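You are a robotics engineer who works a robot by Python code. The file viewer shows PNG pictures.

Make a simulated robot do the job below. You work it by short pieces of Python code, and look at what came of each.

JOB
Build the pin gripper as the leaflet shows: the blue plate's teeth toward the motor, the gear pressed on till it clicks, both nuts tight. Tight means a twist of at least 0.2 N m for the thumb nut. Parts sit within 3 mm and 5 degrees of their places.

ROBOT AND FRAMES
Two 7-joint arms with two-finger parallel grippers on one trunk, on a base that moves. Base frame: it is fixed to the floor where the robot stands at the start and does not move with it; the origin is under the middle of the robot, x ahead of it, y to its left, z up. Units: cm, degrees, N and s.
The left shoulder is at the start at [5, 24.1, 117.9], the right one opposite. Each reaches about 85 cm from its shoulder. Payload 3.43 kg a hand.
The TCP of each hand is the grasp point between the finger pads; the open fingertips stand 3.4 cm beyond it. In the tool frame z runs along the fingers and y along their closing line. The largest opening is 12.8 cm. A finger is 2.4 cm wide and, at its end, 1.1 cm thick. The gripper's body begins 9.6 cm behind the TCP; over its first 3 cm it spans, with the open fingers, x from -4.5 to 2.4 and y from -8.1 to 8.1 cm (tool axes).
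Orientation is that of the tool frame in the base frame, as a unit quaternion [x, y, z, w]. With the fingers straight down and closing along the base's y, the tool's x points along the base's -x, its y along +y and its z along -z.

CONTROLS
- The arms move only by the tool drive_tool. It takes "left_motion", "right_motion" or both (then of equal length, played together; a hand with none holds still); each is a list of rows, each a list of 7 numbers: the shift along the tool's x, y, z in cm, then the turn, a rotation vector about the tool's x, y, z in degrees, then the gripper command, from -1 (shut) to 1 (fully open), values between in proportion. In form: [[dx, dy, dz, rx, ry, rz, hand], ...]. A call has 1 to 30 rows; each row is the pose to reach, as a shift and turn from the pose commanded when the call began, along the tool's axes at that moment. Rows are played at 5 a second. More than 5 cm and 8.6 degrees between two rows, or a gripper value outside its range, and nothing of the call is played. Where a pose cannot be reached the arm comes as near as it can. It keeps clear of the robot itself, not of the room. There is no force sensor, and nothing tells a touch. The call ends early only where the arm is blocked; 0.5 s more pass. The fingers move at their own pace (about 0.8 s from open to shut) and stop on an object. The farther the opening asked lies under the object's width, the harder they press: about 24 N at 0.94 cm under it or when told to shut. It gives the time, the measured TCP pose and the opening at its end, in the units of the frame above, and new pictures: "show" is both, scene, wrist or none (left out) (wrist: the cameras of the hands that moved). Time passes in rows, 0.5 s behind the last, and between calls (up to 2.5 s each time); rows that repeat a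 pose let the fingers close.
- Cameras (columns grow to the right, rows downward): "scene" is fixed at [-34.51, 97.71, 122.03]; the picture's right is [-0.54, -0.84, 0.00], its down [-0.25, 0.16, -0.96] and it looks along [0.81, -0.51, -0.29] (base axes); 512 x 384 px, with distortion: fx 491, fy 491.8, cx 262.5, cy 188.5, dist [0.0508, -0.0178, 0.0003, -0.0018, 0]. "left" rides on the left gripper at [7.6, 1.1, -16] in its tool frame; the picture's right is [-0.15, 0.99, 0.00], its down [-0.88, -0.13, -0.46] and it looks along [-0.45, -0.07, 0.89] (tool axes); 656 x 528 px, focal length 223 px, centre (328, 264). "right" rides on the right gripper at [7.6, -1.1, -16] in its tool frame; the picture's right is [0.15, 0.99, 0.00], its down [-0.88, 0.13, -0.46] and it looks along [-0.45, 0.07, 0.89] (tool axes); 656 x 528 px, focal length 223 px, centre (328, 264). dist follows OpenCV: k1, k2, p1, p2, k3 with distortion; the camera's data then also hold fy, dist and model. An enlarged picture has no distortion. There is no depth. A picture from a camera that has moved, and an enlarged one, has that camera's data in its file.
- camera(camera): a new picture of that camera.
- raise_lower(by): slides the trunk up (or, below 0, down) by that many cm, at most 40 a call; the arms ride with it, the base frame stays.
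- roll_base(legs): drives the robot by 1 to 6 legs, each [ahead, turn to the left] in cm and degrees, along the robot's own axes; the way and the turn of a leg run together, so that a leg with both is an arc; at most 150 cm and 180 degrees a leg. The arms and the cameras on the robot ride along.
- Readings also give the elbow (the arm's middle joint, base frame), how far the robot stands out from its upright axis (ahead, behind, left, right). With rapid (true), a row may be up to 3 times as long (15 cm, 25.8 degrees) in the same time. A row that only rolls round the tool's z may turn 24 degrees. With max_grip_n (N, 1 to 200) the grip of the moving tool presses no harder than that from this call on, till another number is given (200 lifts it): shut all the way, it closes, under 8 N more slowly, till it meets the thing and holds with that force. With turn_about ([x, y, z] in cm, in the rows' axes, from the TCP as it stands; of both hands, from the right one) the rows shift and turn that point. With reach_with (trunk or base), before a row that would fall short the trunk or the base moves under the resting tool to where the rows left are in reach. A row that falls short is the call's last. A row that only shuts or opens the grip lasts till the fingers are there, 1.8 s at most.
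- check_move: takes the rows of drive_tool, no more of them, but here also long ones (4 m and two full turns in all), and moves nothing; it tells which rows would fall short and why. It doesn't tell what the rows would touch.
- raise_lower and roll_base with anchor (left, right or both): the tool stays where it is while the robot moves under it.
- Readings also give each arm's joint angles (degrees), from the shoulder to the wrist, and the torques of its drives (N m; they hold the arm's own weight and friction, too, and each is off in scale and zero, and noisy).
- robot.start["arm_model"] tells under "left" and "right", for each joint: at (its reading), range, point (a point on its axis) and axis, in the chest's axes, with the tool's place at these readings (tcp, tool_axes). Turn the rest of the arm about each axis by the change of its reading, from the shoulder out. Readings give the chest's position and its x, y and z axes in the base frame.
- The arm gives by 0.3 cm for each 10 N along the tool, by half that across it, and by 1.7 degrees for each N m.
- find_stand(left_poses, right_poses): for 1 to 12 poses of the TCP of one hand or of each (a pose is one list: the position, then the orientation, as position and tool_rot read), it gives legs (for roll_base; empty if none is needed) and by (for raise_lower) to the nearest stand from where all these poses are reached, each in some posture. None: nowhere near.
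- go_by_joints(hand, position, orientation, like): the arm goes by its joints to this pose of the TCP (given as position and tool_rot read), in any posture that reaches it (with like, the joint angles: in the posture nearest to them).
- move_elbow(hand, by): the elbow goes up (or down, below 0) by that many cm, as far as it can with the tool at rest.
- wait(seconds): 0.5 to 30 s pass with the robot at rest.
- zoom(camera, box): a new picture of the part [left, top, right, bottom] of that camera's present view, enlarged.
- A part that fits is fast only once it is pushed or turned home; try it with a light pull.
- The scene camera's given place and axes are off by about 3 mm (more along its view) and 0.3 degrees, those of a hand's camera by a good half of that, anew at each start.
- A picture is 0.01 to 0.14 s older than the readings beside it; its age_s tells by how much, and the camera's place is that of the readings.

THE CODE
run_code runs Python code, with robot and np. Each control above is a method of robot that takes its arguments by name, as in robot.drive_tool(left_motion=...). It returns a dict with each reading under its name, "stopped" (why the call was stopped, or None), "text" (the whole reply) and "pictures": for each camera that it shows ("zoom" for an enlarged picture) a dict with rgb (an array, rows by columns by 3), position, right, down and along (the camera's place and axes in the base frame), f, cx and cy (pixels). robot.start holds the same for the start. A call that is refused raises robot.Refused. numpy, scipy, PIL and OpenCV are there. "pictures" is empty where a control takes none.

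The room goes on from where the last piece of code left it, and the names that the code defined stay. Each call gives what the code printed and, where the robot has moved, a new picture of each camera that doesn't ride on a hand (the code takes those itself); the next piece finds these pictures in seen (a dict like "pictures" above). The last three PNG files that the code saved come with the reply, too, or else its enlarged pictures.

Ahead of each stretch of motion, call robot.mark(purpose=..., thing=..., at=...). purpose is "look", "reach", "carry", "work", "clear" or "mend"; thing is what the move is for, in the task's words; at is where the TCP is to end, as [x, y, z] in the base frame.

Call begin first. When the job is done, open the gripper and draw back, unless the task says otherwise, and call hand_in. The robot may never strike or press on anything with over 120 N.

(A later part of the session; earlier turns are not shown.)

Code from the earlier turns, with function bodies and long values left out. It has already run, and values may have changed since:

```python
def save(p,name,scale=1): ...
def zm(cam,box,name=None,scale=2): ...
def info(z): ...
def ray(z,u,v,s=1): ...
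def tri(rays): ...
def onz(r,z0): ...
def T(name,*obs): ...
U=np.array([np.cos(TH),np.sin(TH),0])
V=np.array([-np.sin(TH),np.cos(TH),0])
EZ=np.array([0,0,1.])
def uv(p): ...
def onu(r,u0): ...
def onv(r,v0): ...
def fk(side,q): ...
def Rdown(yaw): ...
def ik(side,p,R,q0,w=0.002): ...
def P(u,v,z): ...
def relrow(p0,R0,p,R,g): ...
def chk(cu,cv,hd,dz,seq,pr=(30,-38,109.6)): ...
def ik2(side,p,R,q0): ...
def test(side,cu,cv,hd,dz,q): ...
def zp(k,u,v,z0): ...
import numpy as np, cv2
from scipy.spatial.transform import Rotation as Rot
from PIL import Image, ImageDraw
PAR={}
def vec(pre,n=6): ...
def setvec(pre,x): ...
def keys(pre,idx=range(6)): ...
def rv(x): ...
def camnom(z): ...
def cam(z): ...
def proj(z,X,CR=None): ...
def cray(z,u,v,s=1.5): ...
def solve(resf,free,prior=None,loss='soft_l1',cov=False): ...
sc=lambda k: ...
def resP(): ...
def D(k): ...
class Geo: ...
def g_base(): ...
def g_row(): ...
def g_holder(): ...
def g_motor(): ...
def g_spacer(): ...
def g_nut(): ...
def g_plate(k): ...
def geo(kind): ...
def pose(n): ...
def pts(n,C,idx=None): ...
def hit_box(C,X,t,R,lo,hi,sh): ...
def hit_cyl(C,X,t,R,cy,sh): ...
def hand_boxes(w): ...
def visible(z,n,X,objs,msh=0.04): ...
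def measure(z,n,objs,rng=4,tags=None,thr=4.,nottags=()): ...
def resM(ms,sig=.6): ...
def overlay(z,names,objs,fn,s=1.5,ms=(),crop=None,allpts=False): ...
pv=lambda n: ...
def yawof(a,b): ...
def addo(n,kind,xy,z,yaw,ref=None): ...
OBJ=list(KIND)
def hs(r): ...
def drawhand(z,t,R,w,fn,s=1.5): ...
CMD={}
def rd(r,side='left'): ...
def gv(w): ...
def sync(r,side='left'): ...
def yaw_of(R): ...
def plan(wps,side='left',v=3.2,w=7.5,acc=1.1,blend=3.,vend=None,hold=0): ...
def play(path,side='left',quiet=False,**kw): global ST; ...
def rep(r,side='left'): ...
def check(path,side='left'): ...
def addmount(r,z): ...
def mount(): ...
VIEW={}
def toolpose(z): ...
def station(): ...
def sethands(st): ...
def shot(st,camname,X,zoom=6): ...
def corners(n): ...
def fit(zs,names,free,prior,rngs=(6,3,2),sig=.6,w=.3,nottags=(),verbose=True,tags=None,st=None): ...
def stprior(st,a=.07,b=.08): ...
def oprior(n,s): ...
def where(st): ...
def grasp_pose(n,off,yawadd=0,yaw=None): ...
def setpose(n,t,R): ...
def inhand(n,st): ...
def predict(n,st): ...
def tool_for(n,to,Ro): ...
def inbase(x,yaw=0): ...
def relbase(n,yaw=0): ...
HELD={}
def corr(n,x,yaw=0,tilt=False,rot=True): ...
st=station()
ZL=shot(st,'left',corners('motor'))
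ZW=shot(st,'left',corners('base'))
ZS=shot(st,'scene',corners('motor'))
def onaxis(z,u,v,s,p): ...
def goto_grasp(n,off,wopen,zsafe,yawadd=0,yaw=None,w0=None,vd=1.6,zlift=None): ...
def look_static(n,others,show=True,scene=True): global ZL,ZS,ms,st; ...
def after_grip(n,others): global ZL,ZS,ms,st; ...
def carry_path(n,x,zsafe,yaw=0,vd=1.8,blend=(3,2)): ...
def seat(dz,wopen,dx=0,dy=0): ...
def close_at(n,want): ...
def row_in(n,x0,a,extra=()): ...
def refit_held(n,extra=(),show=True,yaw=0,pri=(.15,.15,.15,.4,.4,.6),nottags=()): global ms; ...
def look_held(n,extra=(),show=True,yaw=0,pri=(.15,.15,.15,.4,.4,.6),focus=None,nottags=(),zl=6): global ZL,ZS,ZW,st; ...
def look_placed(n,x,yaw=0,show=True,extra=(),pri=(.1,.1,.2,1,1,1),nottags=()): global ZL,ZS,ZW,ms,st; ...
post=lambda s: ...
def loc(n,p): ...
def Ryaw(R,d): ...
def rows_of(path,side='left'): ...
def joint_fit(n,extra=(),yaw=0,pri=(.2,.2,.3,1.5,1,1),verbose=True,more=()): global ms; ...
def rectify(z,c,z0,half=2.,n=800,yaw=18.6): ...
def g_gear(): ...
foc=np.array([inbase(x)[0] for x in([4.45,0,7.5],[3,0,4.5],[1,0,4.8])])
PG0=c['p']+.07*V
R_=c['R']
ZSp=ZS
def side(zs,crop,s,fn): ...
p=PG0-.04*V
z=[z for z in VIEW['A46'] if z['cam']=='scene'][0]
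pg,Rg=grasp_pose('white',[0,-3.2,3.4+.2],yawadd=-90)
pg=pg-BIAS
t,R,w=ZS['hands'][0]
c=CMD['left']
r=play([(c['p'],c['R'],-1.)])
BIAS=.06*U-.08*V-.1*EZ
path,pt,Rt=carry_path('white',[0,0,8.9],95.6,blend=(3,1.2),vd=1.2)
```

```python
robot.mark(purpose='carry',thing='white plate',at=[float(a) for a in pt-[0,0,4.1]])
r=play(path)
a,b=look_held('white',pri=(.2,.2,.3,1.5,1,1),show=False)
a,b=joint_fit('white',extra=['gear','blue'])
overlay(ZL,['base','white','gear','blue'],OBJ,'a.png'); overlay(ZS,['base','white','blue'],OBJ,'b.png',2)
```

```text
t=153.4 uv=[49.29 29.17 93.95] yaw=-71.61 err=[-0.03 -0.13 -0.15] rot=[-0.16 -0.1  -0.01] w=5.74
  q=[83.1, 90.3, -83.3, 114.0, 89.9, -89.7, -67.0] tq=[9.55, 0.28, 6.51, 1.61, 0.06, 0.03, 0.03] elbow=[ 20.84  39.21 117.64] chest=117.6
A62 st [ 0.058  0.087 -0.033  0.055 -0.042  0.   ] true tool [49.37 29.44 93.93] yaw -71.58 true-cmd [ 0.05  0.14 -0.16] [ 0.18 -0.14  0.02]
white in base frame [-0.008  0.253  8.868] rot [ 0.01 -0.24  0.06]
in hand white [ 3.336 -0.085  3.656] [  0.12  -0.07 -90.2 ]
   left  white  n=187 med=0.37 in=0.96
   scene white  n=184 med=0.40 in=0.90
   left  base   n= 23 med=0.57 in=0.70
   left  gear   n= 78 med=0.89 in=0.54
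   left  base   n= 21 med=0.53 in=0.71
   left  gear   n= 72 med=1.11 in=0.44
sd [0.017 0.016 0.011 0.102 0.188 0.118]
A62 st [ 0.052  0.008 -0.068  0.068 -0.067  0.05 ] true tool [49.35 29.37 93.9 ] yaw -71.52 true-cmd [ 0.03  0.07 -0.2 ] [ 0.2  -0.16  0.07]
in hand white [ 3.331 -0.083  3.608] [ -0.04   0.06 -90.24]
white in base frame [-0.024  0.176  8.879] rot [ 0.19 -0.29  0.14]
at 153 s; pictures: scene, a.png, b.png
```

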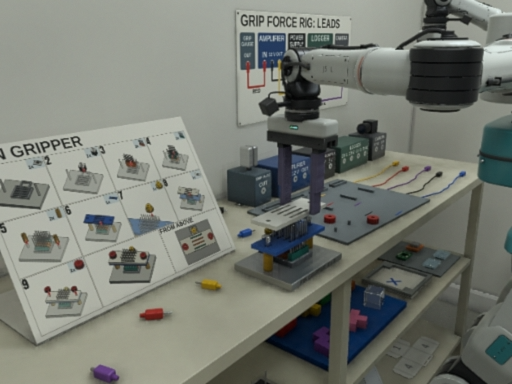

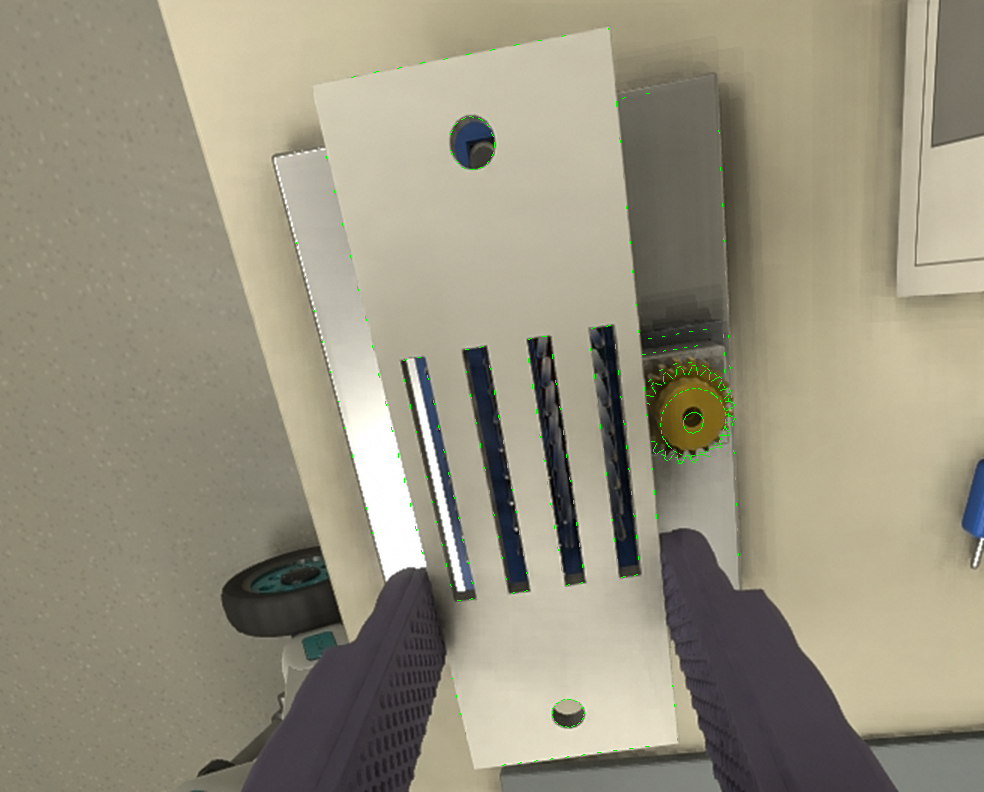

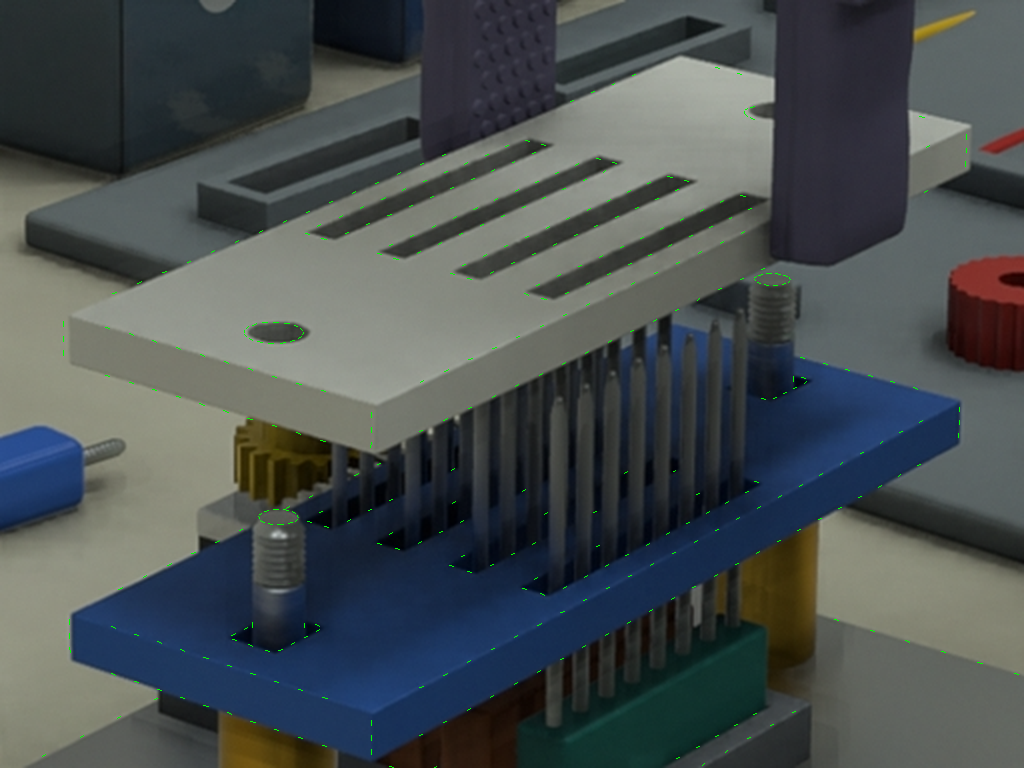

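```python
s=vec('st_'+st); s[:3]+=-.2*V; setvec('st_'+st,s); sethands(st); predict('white',st)
ZG=shot(st,'left',corners('gear'))
a,b=joint_fit('white',extra=['gear','blue'],more=(ZG,))
overlay(ZL,['base','white','gear','blue'],OBJ,'a.png'); overlay(ZS,['base','white','blue'],OBJ,'b.png',2); overlay(ZG,['gear','r2','r1'],['gear','base'],'c.png')
```

```text
left  white  n=187 med=0.39 in=0.97
   scene white  n=195 med=0.17 in=1.00
   left  base   n= 28 med=0.30 in=0.96
   left  gear   n=143 med=0.26 in=0.93
   left  base   n= 28 med=0.28 in=0.82
   left  gear   n=145 med=0.23 in=0.94
   left  base   n= 11 med=0.82 in=0.73
   left  gear   n=144 med=0.22 in=0.93
sd [0.012 0.011 0.008 0.08  0.166 0.099]
A62 st [ 0.126 -0.1   -0.06  -0.032 -0.073 -0.003] true tool [49.37 29.22 93.92] yaw -71.58 true-cmd [ 0.05 -0.08 -0.18] [ 0.1  -0.17  0.02]
in hand white [ 3.338 -0.083  3.641] [  0.12  -0.04 -90.19]
white in base frame [-0.001  0.026  8.862] rot [-0.06 -0.23  0.05]
at 153 s; pictures: a.png, b.png, c.png
```

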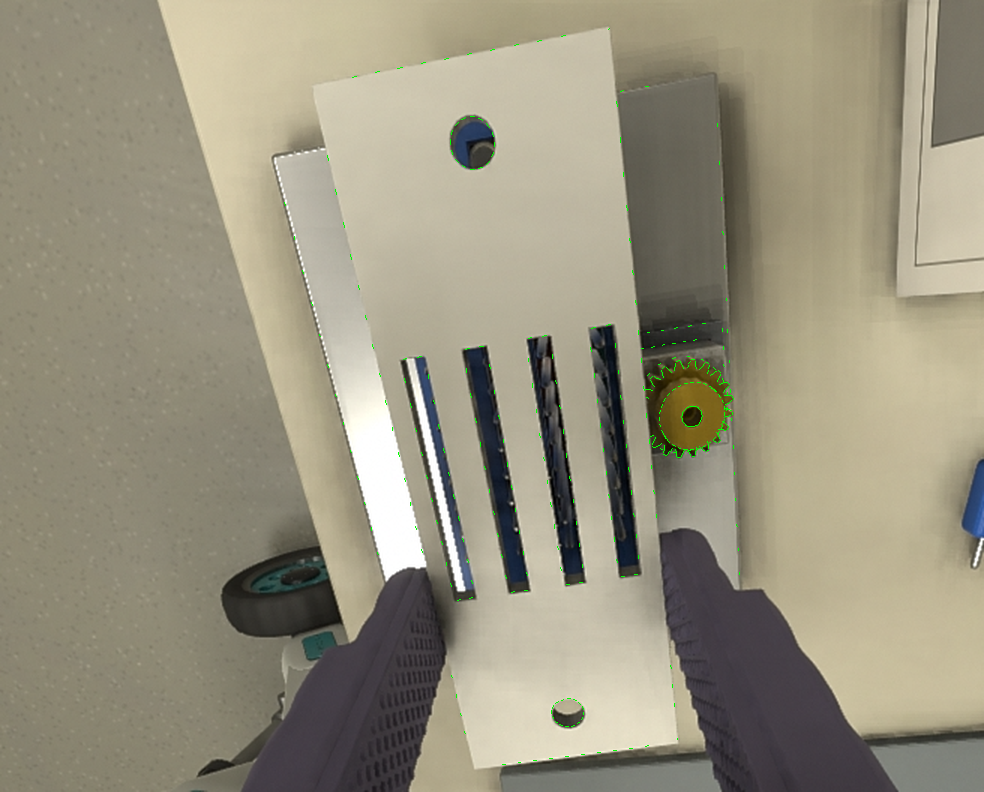

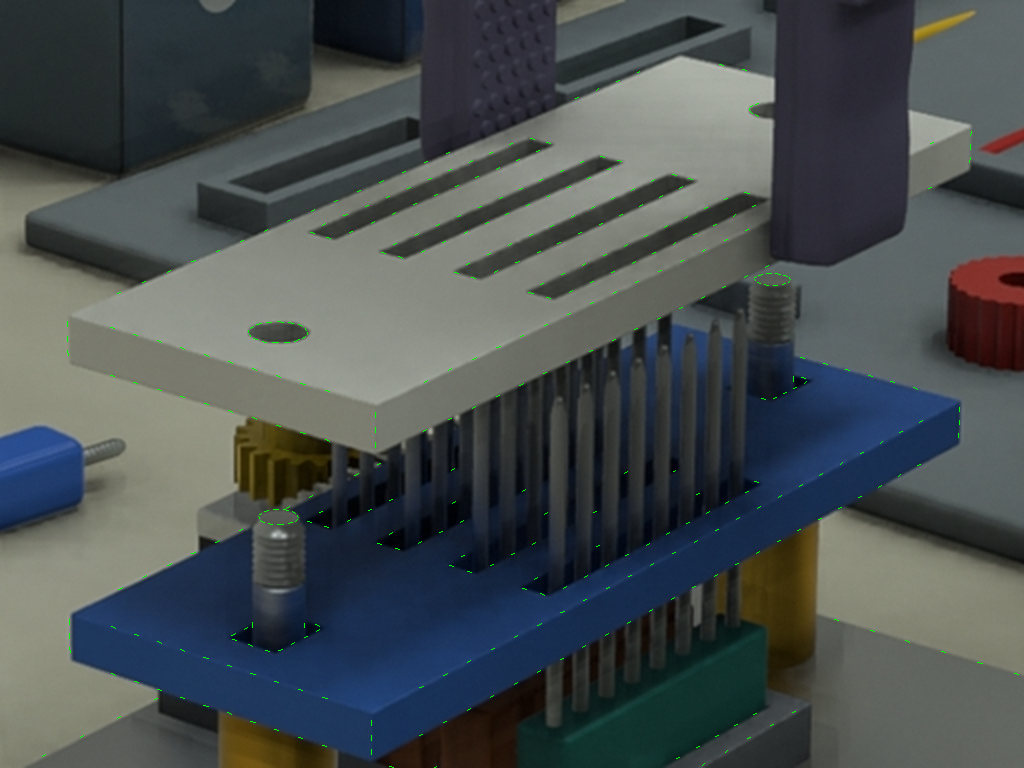

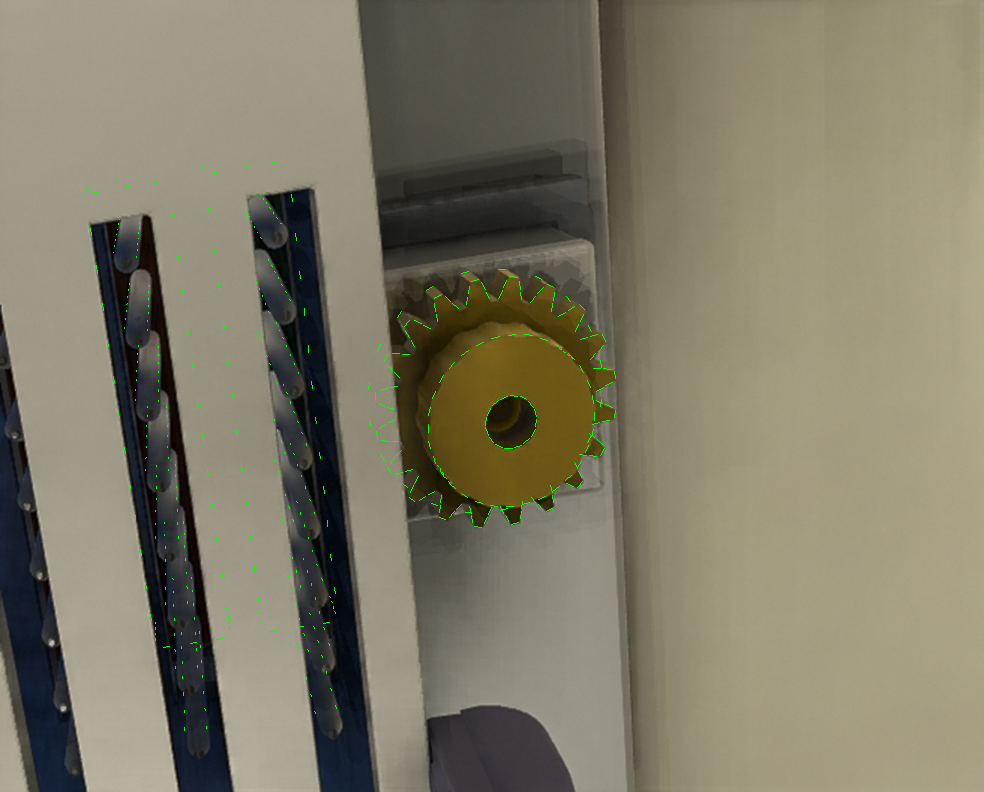

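```python
def init_from(prev,st):
    zp_,zn=VIEW[prev][0],VIEW[st][0]; tp,Rp=toolpose(zp_); cp,cn=zp_['cmd'],zn['cmd']
    t=cn['p']+(tp-cp['p']); R=(Rp@cp['R'].T)@cn['R']; mp,mr=mount(); C,Rc=camnom(zn)
    setvec('st_'+st,np.r_[t+R@mp-C,np.degrees(Rot.from_matrix(R@mr@Rc.T).as_rotvec())]); sethands(st)
def look_plate(n,extra):
    global st,ZL,ZS,ZW,ZG
    prev=st; st=station(); init_from(prev,st); predict(n,st)
    X=corners(n); ZL=shot(st,'left',X); ZW=shot(st,'left',corners('base')); ZS=shot(st,'scene',np.vstack([X,inbase([0,0,1])[0]])); ZG=shot(st,'left',corners('gear'))
    fit([ZL,ZW,ZG],['base']+extra,keys('st_'+st),stprior(st),st=st,verbose=False,nottags=('posttop',),rngs=(5,3)); predict(n,st)
    a,b=joint_fit(n,extra=extra,more=(ZG,))
    overlay(ZL,['base',n,'gear'],OBJ,'a.png'); overlay(ZS,['base',n,'blue'],OBJ,'b.png',2); return a,b
p1,R1_=corr('white',[0,.01,6.95],rot=False); c=CMD['left']['p']
play([(np.r_[p1[:2],c[2]-.35],R1_,-1),(np.r_[p1[:2],c[2]-.8],R1_,-1),(np.r_[p1[:2],c[2]-1.25],R1_,-1),(np.r_[p1[:2],c[2]-1.65],R1_,-1),(p1,R1_,-1)])
a,b=look_plate('white',['gear'])
```

```text
t=154.7 uv=[49.24 29.37 92.14] yaw=-71.61 err=[-0.09  0.09 -0.05] rot=[-0.16 -0.1  -0.01] w=5.74
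  q=[81.1, 90.2, -84.7, 113.8, 88.5, -86.6, -66.9] tq=[9.16, 0.71, 6.25, 1.43, 0.03, 0.14, 0.01] elbow=[ 20.77  39.2  117.67] chest=117.6
   left  white  n=186 med=0.30 in=0.98
   scene white  n=167 med=0.21 in=1.00
   left  base   n= 28 med=0.19 in=0.93
   left  gear   n=149 med=0.24 in=0.93
   left  base   n= 28 med=0.22 in=0.93
   left  gear   n=154 med=0.22 in=0.97
   left  base   n= 10 med=1.04 in=0.50
   left  gear   n=151 med=0.26 in=0.93
sd [0.011 0.01  0.009 0.086 0.189 0.101]
A63 st [ 0.011 -0.033 -0.093  0.003 -0.032  0.03 ] true tool [49.38 29.19 92.13] yaw -71.67 true-cmd [ 0.05 -0.09 -0.06] [ 0.18 -0.11 -0.07]
in hand white [ 3.336 -0.078  3.629] [  0.12  -0.1  -90.21]
white in base frame [0.013 0.006 7.092] rot [-0.01 -0.23 -0.03]
at 155 s; pictures: scene, a.png, b.png
```

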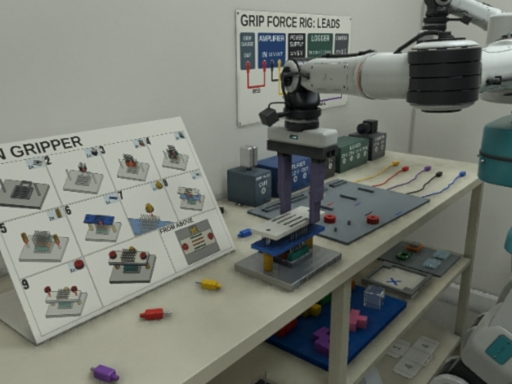

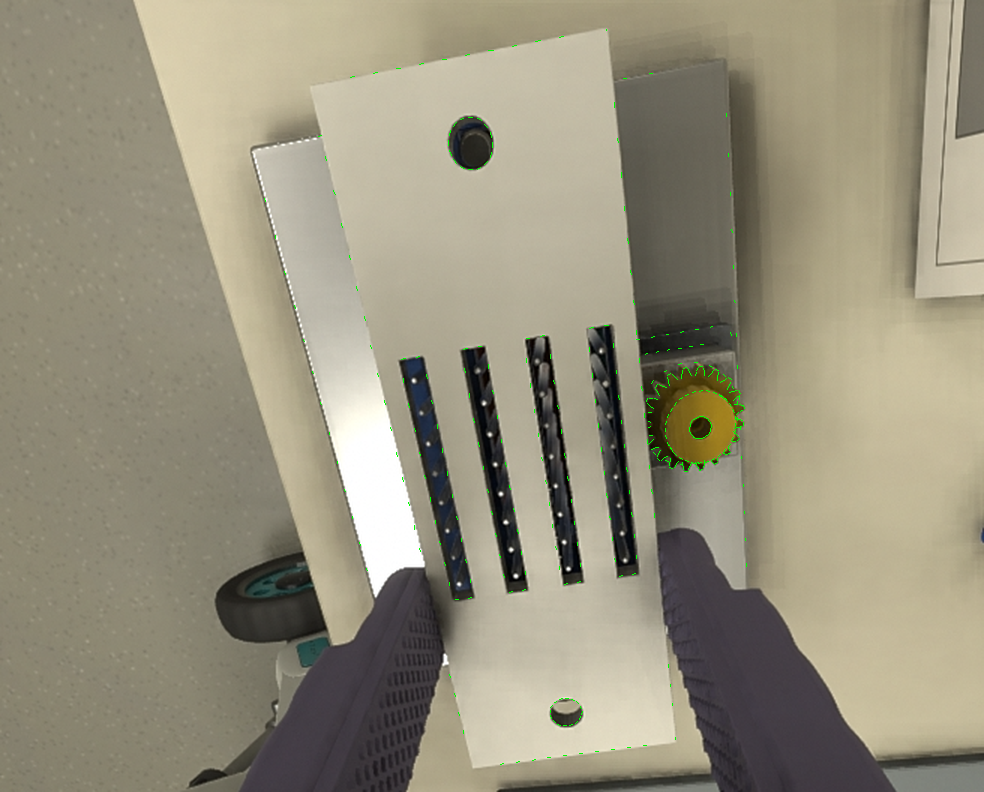

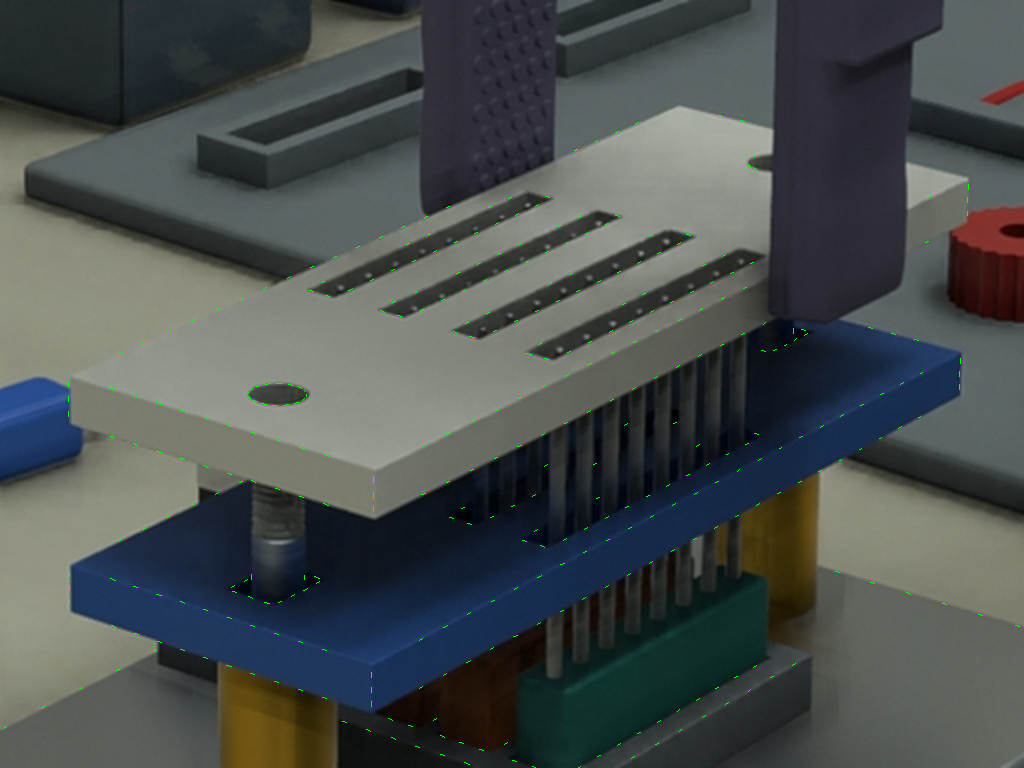

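```python
p1,R1_=corr('white',[0,0,6.0],rot=False); c=CMD['left']['p']
play([(np.r_[p1[:2],c[2]-.3],R1_,-1),(np.r_[p1[:2],c[2]-.7],R1_,-1),(p1,R1_,-1)])
a,b=look_plate('white',['gear'])
```

```text
t=155.6 uv=[49.33 29.29 91.1 ] yaw=-71.61 err=[0.02 0.01 0.01] rot=[-0.16 -0.1  -0.01] w=5.74
  q=[79.9, 90.1, -85.5, 113.8, 87.6, -84.7, -66.8] tq=[9.04, 0.9, 6.26, 1.41, 0.14, 0.15, -0.01] elbow=[ 21.04  39.14 117.94] chest=117.6
   left  white  n=176 med=0.30 in=0.97
   scene white  n=132 med=0.21 in=0.99
   left  base   n= 26 med=0.27 in=0.85
   left  gear   n=139 med=0.24 in=0.97
   left  base   n= 27 med=0.34 in=0.96
   left  gear   n=141 med=0.21 in=0.96
   left  base   n=  7 med=0.66 in=0.71
   left  gear   n=153 med=0.27 in=0.93
sd [0.011 0.01  0.011 0.09  0.216 0.095]
A64 st [ 0.058  0.006  0.036  0.033 -0.061  0.01 ] true tool [49.33 29.14 91.05] yaw -71.63 true-cmd [ 0.02 -0.14 -0.04] [ 0.   -0.04 -0.03]
in hand white [ 3.333 -0.073  3.608] [ -0.11  -0.14 -90.2 ]
white in base frame [-0.038 -0.06   6.027] rot [-0.04 -0.28  0.01]
at 156 s; pictures: scene, a.png, b.png
```

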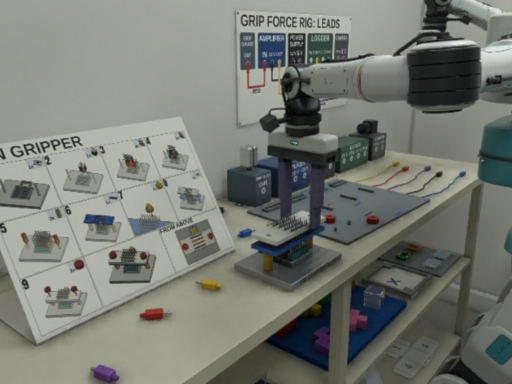

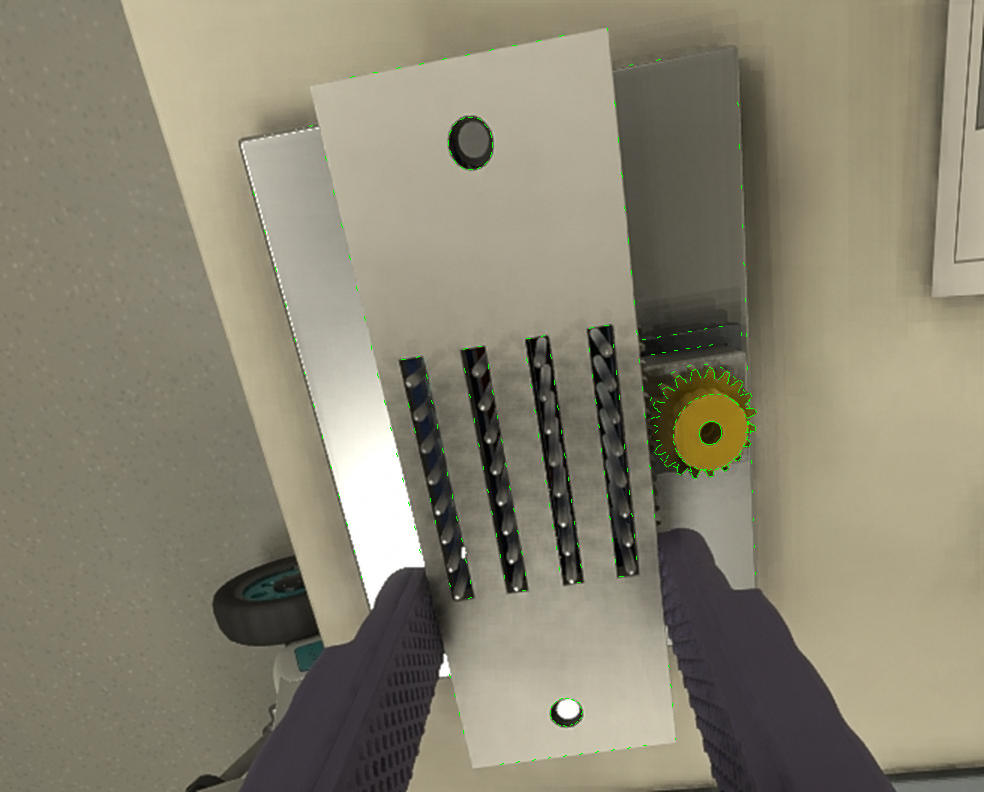

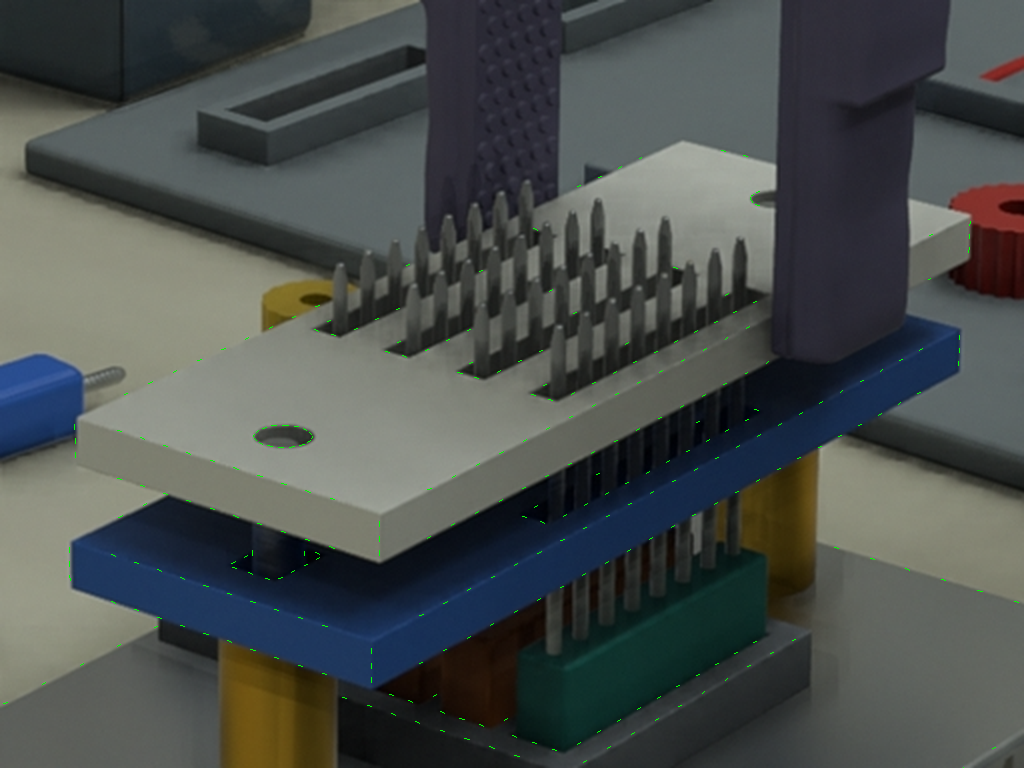

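```python
p1,R1_=corr('white',[-.005,-.015,4.82],rot=False); c=CMD['left']['p']
path=plan([(p1,R1_,-1)],v=.5,acc=.3,hold=1)
r=play(path+[(p1,R1_,gv(7.2))])
a,b=look_plate('white',['gear'])
```

```text
t=157.3 uv=[49.49 29.33 89.87] yaw=-71.61 err=[ 0.14  0.01 -0.02] rot=[-0.16 -0.1  -0.01] w=7.21
  q=[78.5, 89.7, -86.4, 113.3, 86.7, -82.7, -66.8] tq=[8.81, 1.31, 6.07, 1.75, 0.04, 0.18, 0.03] elbow=[ 21.4   39.38 117.09] chest=117.59
   left  white  n=156 med=0.33 in=0.96
   scene white  n= 95 med=0.24 in=0.97
   left  base   n= 27 med=0.25 in=0.85
   left  gear   n=153 med=0.23 in=0.96
   left  base   n= 28 med=0.50 in=0.71
   left  gear   n=150 med=0.21 in=0.97
   left  base   n=  9 med=0.53 in=0.67
   left  gear   n=149 med=0.24 in=0.95
sd [0.011 0.011 0.012 0.123 0.245 0.113]
A65 st [ 0.048 -0.159  0.037 -0.048 -0.052  0.008] true tool [49.43 29.18 89.81] yaw -71.63 true-cmd [ 0.09 -0.14 -0.08] [-0.04 -0.03 -0.03]
in hand white [ 3.33  -0.072  3.543] [ -0.04  -0.13 -90.24]
white in base frame [ 0.058 -0.02   4.847] rot [-0.11 -0.21  0.05]
at 157 s; pictures: scene, a.png, b.png
```

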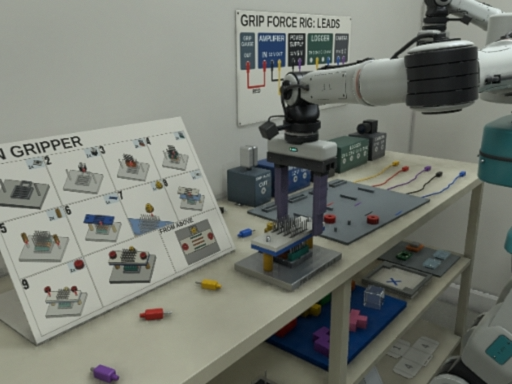

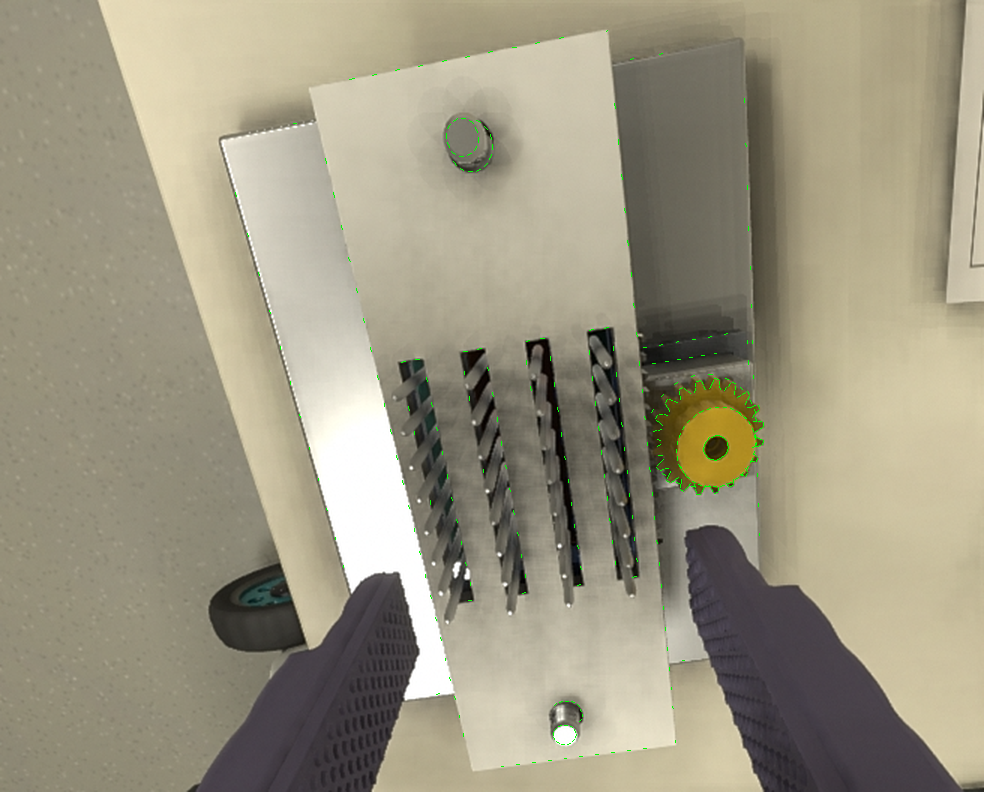

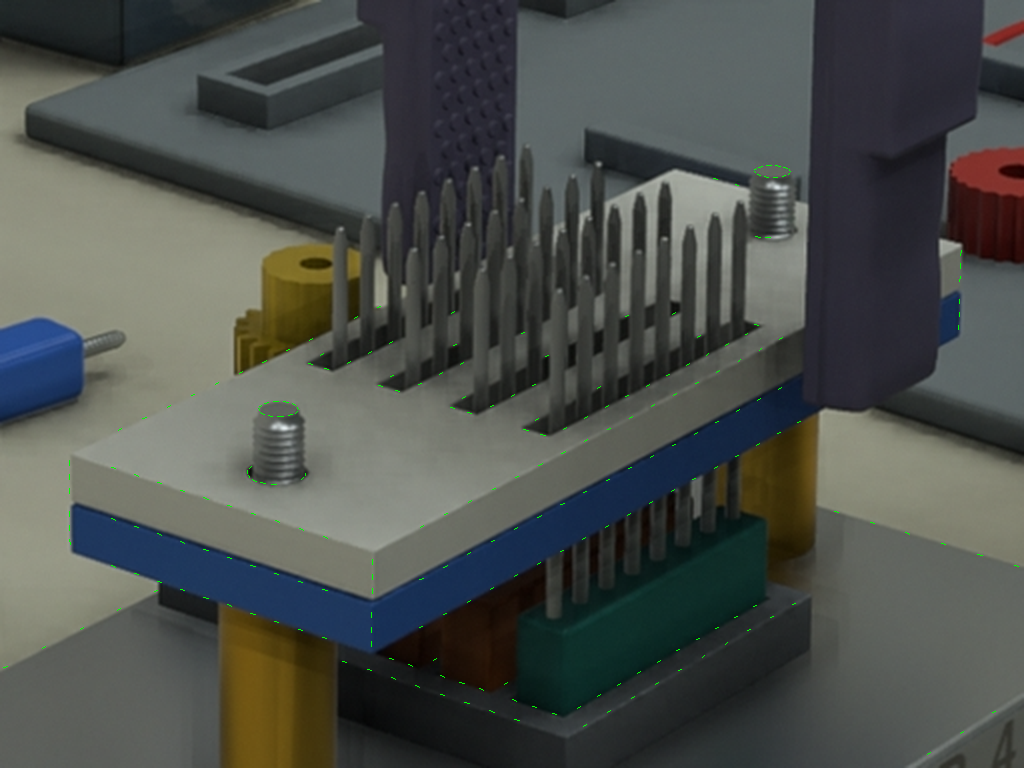

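```python
FO=np.array([.08,-.07,0]); BIAS=-.06*EZ
def real_grasp(n,h,yaw):
    return pose(n)[0]+[0,0,h+3.4]-BIAS,Rdown(yaw)
PAR['o_n2.5']=50.
pg,Rg=real_grasp('n2',.3,50.); c=CMD['left']
path=plan([([c['p'][0],c['p'][1],95.],c['R'],c['g']),([pg[0],pg[1],91.],Rg,gv(4.3)),(pg,Rg,gv(4.3))],v=[2.6,4.2,1.3],w=8.3,acc=.8,blend=[1.5,2],hold=1)
check(path); print([ (uv(p).tolist(),round(yaw_of(R)),round((g+1)*6.4,1)) for p,R,g in path])
```

```text
27 rows; every row is in reach
[([49.34, 29.32, 90.27], -72, 7.2), ([49.34, 29.32, 91.41], -72, 7.2), ([49.34, 29.32, 93.32], -72, 7.2), ([49.5, 28.73, 94.69], -69, 7.1), ([49.73, 27.84, 94.71], -63, 7.0), ([50.07, 26.53, 94.45], -55, 6.8), ([50.42, 25.19, 94.18], -47, 6.6), ([50.77, 23.84, 93.91], -39, 6.4), ([51.12, 22.49, 93.65], -31, 6.2), ([51.47, 21.15, 93.38], -22, 6.0), ([51.82, 19.8, 93.12], -14, 5.8), ([52.17, 18.45, 92.85], -6, 5.6), ([52.52, 17.11, 92.58], 2, 5.4), ([52.88, 15.76, 92.32], 10, 5.3), ([53.23, 14.41, 92.05], 18, 5.1), ([53.58, 13.07, 91.78], 26, 4.9), ([53.92, 11.75, 91.52], 34, 4.7), ([54.2, 10.67, 91.29], 41, 4.5), ([54.37, 10.0, 90.97], 46, 4.4), ([54.47, 9.64, 90.65], 49, 4.3), ([54.59, 9.19, 89.7], 50, 4.3), ([54.6, 9.12, 88.44], 50, 4.3), ([54.6, 9.12, 87.17], 50, 4.3), ([54.6, 9.12, 85.9], 50, 4.3), ([54.6, 9.12, 84.8], 50, 4.3), ([54.6, 9.12, 84.41], 50, 4.3), ([54.6, 9.12, 84.41], 50, 4.3)]
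at 157 s; pictures: scene
```

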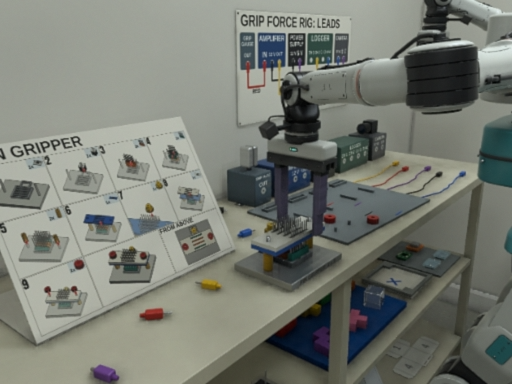

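```python
robot.mark(purpose='reach',thing='first thumb nut',at=[float(a) for a in pg])
r=play(path)
st=station(); ZL=shot(st,'left',corners('n2')); Z2=shot(st,'left',corners('n1')); ZS=shot(st,'scene',corners('n2')); Z3=shot(st,'left',corners('white'))
ms,sd=fit([ZL,Z2,Z3],['n2','n1','white','base'],keys('st_'+st),stprior(st),st=st)
t,R=where(st); print('nut in finger frame',R.T@(pose('n2')[0]-t)-FO)
overlay(ZL,['n2'],OBJ,'a.png'); t,R,w=ZS['hands'][0]; drawhand(ZS,t,R,w,'b.png',2)
```

```text
t=162.9 uv=[54.52  8.99 84.45] yaw=49.90 err=[-0.09 -0.13  0.04] rot=[-0.06 -0.15 -0.1 ] w=4.3
  q=[80.3, 57.0, -94.9, 114.9, 79.6, -80.3, 89.9] tq=[15.69, 1.08, 5.9, 2.32, 0.07, 0.13, 0.01] elbow=[ 37.41  33.23 113.35] chest=116.61
   left  n2     n= 95 med=0.90 in=0.58
   left  n1     n= 42 med=0.91 in=0.55
   left  white  n= 40 med=0.62 in=0.68
   left  base   n= 17 med=0.70 in=0.76
A66 st [ 0.021 -0.004 -0.074 -0.086 -0.009 -0.173] true tool [54.49  9.1  84.32] yaw 49.86 true-cmd [-0.12 -0.01 -0.09] [-0.15 -0.11 -0.14]
nut in finger frame [-0.19   0.033  3.668]
at 163 s; pictures: scene, a.png, b.png
```

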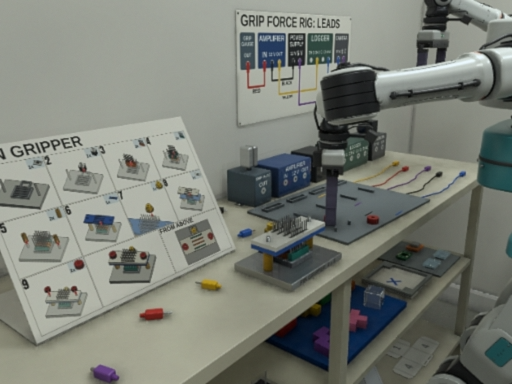

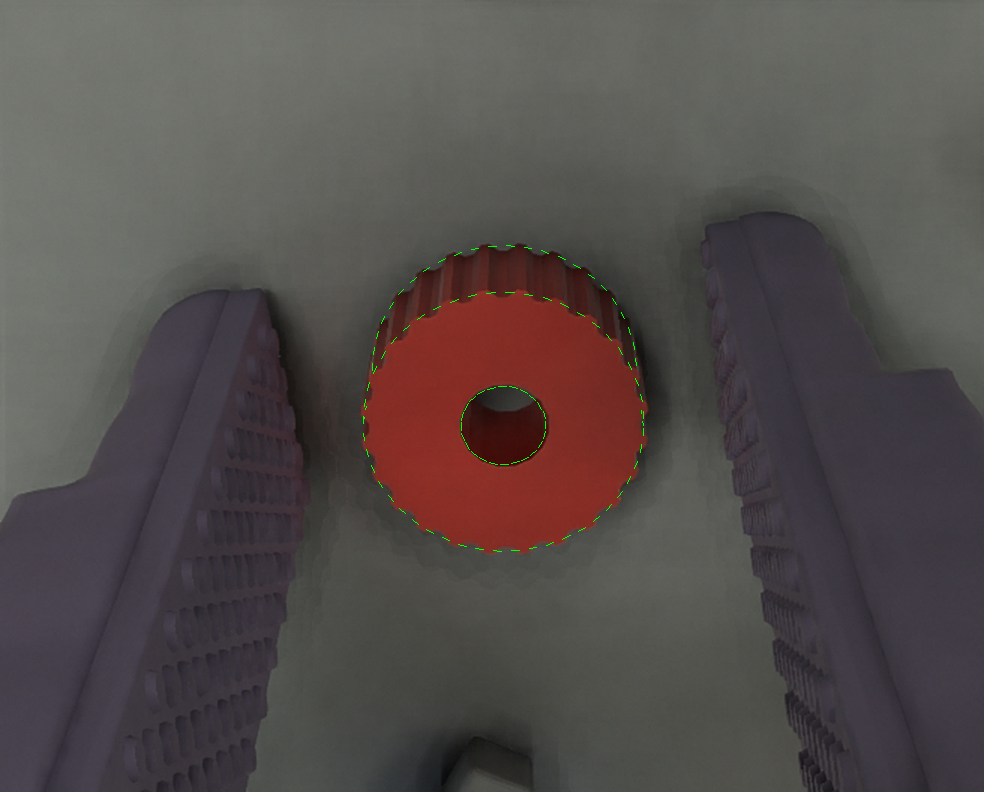

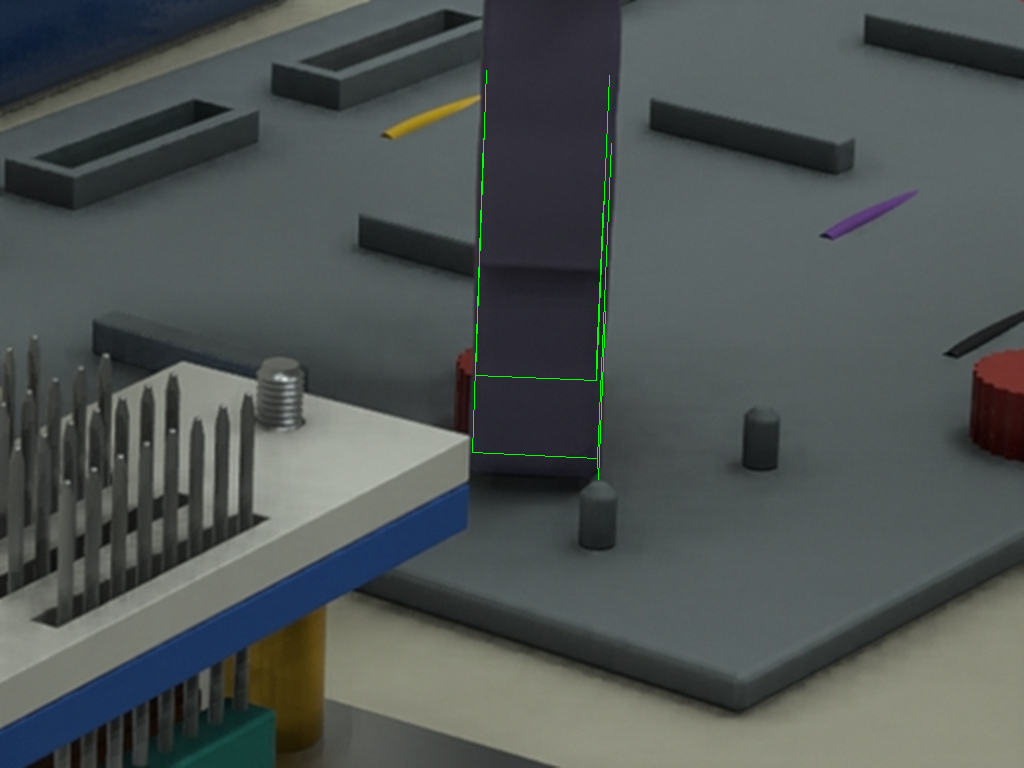

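```python
r=close_at('n2',[0,0,3.68])
st=station(); ZL=shot(st,'left',corners('n2')); Z2=shot(st,'left',corners('n1')); ZS=shot(st,'scene',corners('n2')); Z3=shot(st,'left',corners('white'))
ms,sd=fit([ZL,Z2,Z3],['n2','n1','white','base'],keys('st_'+st),stprior(st),st=st,verbose=False); where(st)
setpose('n2',*pose('n2')); inhand('n2',st); print(HELD['n2'][0]-FO)
overlay(ZL,['n2'],OBJ,'a.png'); t,R,w=ZS['hands'][0]; drawhand(ZS,t,R,w,'b.png',2)
def nut_path(n,s,yaw,z,zs=95.5):
    pt=inbase([0,s*6.6,z])[0]-Rdown(yaw)@(HELD[n][0]-FO)-BIAS; c=CMD['left']; y0=yaw_of(c['R']); Rt=Rdown(yaw)
    return plan([(c['p']+[0,0,2.5],c['R'],-1),(np.r_[c['p'][:2]+.1*(pt-c['p'])[:2],zs-.7],Rdown(y0+.25*(yaw-y0)),-1),(np.r_[pt[:2],zs],Rt,-1),(pt,Rt,-1)],v=[2.6,3.2,4,1.3],w=8.4,acc=.9,blend=[1,3,1.],hold=2),pt
path,pt=nut_path('n2',1,176.,7.15,94.8); check(path); print([ (uv(p).tolist(),round(yaw_of(R))) for p,R,g in path])
```

```text
shift [0.15 0.13 0.01]
t=164.0 uv=[54.77  9.15 84.45] yaw=49.90 err=[ 0.02 -0.09  0.02] rot=[-0.1  -0.05 -0.1 ] w=2.5
  q=[80.3, 57.0, -94.8, 114.4, 79.8, -80.4, 89.3] tq=[15.75, 0.56, 6.11, 2.23, 0.09, 0.07, -0.01] elbow=[ 37.41  33.23 113.35] chest=116.61
A67 st [ 0.008  0.011 -0.092 -0.038  0.025 -0.081] true tool [54.7   9.23 84.36] yaw 49.85 true-cmd [-0.05 -0.01 -0.07] [-0.16  0.02 -0.15]
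in hand n2 [ 0.134 -0.04   3.706] [-0.09 -0.14 -0.15]
[0.054 0.03  3.706]
24 rows; every row is in reach
[([54.75, 9.24, 84.85], 50), ([54.75, 9.25, 86.12], 50), ([54.7, 9.52, 87.56], 53), ([54.59, 10.1, 88.97], 59), ([54.46, 10.84, 90.76], 67), ([54.3, 11.71, 92.47], 75), ([54.06, 13.02, 93.63], 83), ([53.7, 15.02, 94.17], 91), ([53.27, 17.34, 94.23], 99), ([52.85, 19.66, 94.29], 108), ([52.42, 21.98, 94.35], 116), ([52.0, 24.3, 94.41], 124), ([51.58, 26.63, 94.47], 132), ([51.15, 28.95, 94.53], 140), ([50.73, 31.27, 94.59], 148), ([50.31, 33.59, 94.65], 156), ([49.9, 35.81, 94.71], 164), ([49.58, 37.55, 94.76], 170), ([49.37, 38.7, 94.7], 175), ([49.29, 39.18, 93.91], 176), ([49.29, 39.18, 92.76], 176), ([49.29, 39.18, 92.33], 176), ([49.29, 39.18, 92.33], 176), ([49.29, 39.18, 92.33], 176)]
at 164 s; pictures: scene, a.png, b.png
```

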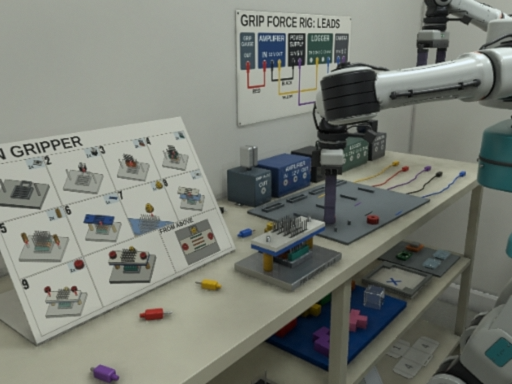

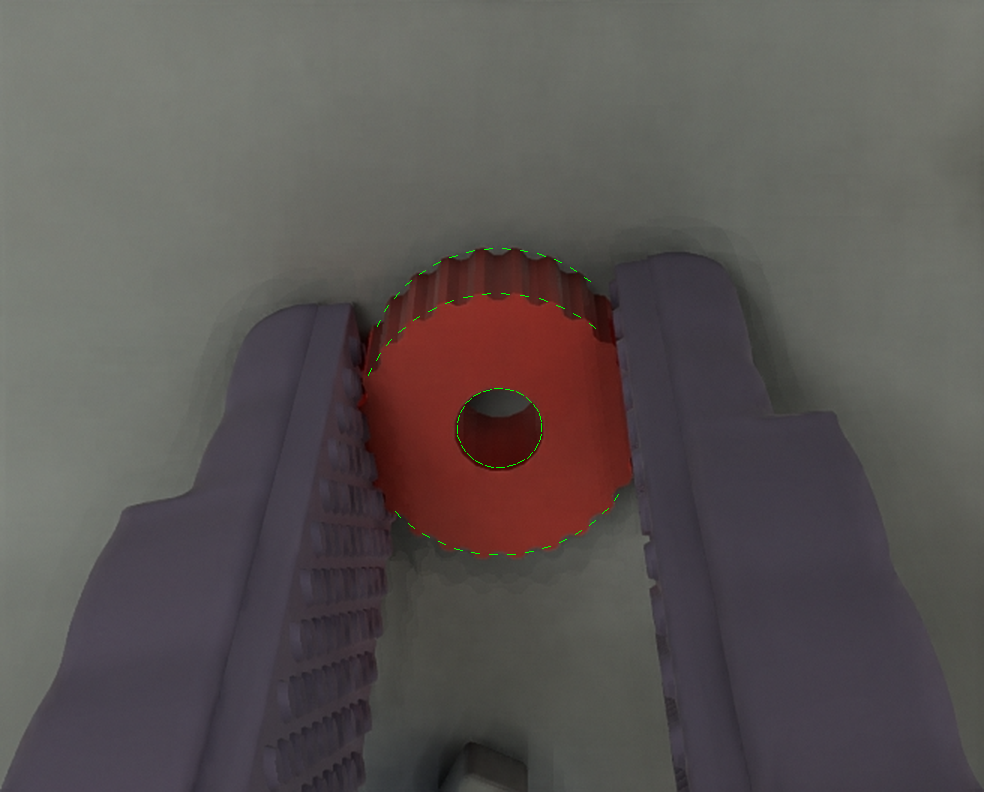

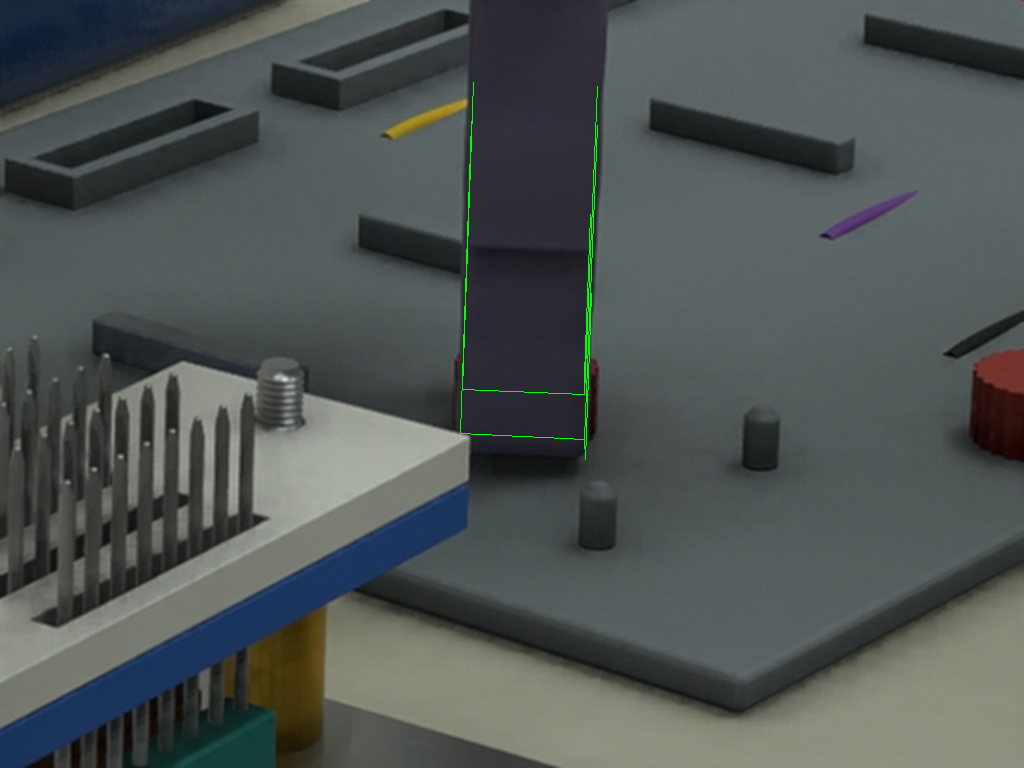

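```python
robot.mark(purpose='carry',thing='first thumb nut',at=[float(a) for a in pt-[0,0,.6]])
r=play(path)
def look_nut(n,s,show=True,held=True,zguess=None):
    global st,ZL,ZS,ZW,ms
    st=station(); z0=VIEW[st][0]; c=z0['cmd']; mp,mr=mount(); C,Rc=camnom(z0)
    t,R=toolpose(z0); tc=c['p']-c['R']@FO+BIAS; t0=np.r_[tc[:2]*.7+t[:2]*.3,t[2]]; setvec('st_'+st,np.r_[t0-t,0,0,0]); sethands(st)
    if held: predict(n,st)
    ZL=shot(st,'left',corners(n)); ZW=shot(st,'left',corners('white')); ZS=shot(st,'scene',inbase([0,s*5,6.5])[0])
    ms,sd=fit([ZL,ZW],['base','white','gear'],keys('st_'+st),stprior(st),st=st,verbose=show,nottags=('posttop',),rngs=(7,4,2))
    where(st)
    if held: predict(n,st)
    ms2,sd=fit([ZL,ZS],[n],keys('o_'+n),oprior(n,(.1,.1,.15,.5,.5,.01)),rngs=(5,3,2),verbose=show); ms+=ms2
    t,R=pose('base'); to,Ro=pose(n); a=R.T@(to-t); print(n,'in base frame',a,'axis',np.degrees((R.T@Ro[:,2])[:2]))
    if held: inhand(n,st)
    if show: overlay(ZL,['base','white',n],OBJ,'a.png'); overlay(ZS,['base','white',n],OBJ,'b.png',2)
    return a
a=look_nut('n2',1)
```

```text
t=168.9 uv=[49.22 39.15 92.3 ] yaw=175.76 err=[-0.07 -0.03 -0.03] rot=[-0.   -0.11 -0.24] w=2.5
  q=[81.5, 93.5, -83.2, 98.2, 90.2, -88.3, 161.6] tq=[8.92, 1.49, 6.72, 1.4, 0.13, 0.09, -0.06] elbow=[ 19.15  39.46 116.97] chest=116.61
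   left  base   n=  3 med=0.57 in=1.00
   left  white  n= 31 med=0.42 in=0.84
   left  base   n= 51 med=0.22 in=0.86
   left  white  n=154 med=0.35 in=0.90
   left  gear   n=163 med=0.21 in=0.94
A68 st [ 0.023  0.039 -0.051  0.054 -0.014 -0.044] true tool [49.16 39.08 92.27] yaw 175.90 true-cmd [-0.12 -0.1  -0.06] [-0.03  0.03 -0.1 ]
   left  n2     n= 41 med=0.44 in=0.71
   scene n2     n= 53 med=0.12 in=0.98
n2 in base frame [-0.055  6.55   7.141] axis [0.207 0.093]
in hand n2 [ 0.1   -0.045  3.712] [-0.13 -0.13 -0.15]
at 169 s; pictures: scene, a.png, b.png
```

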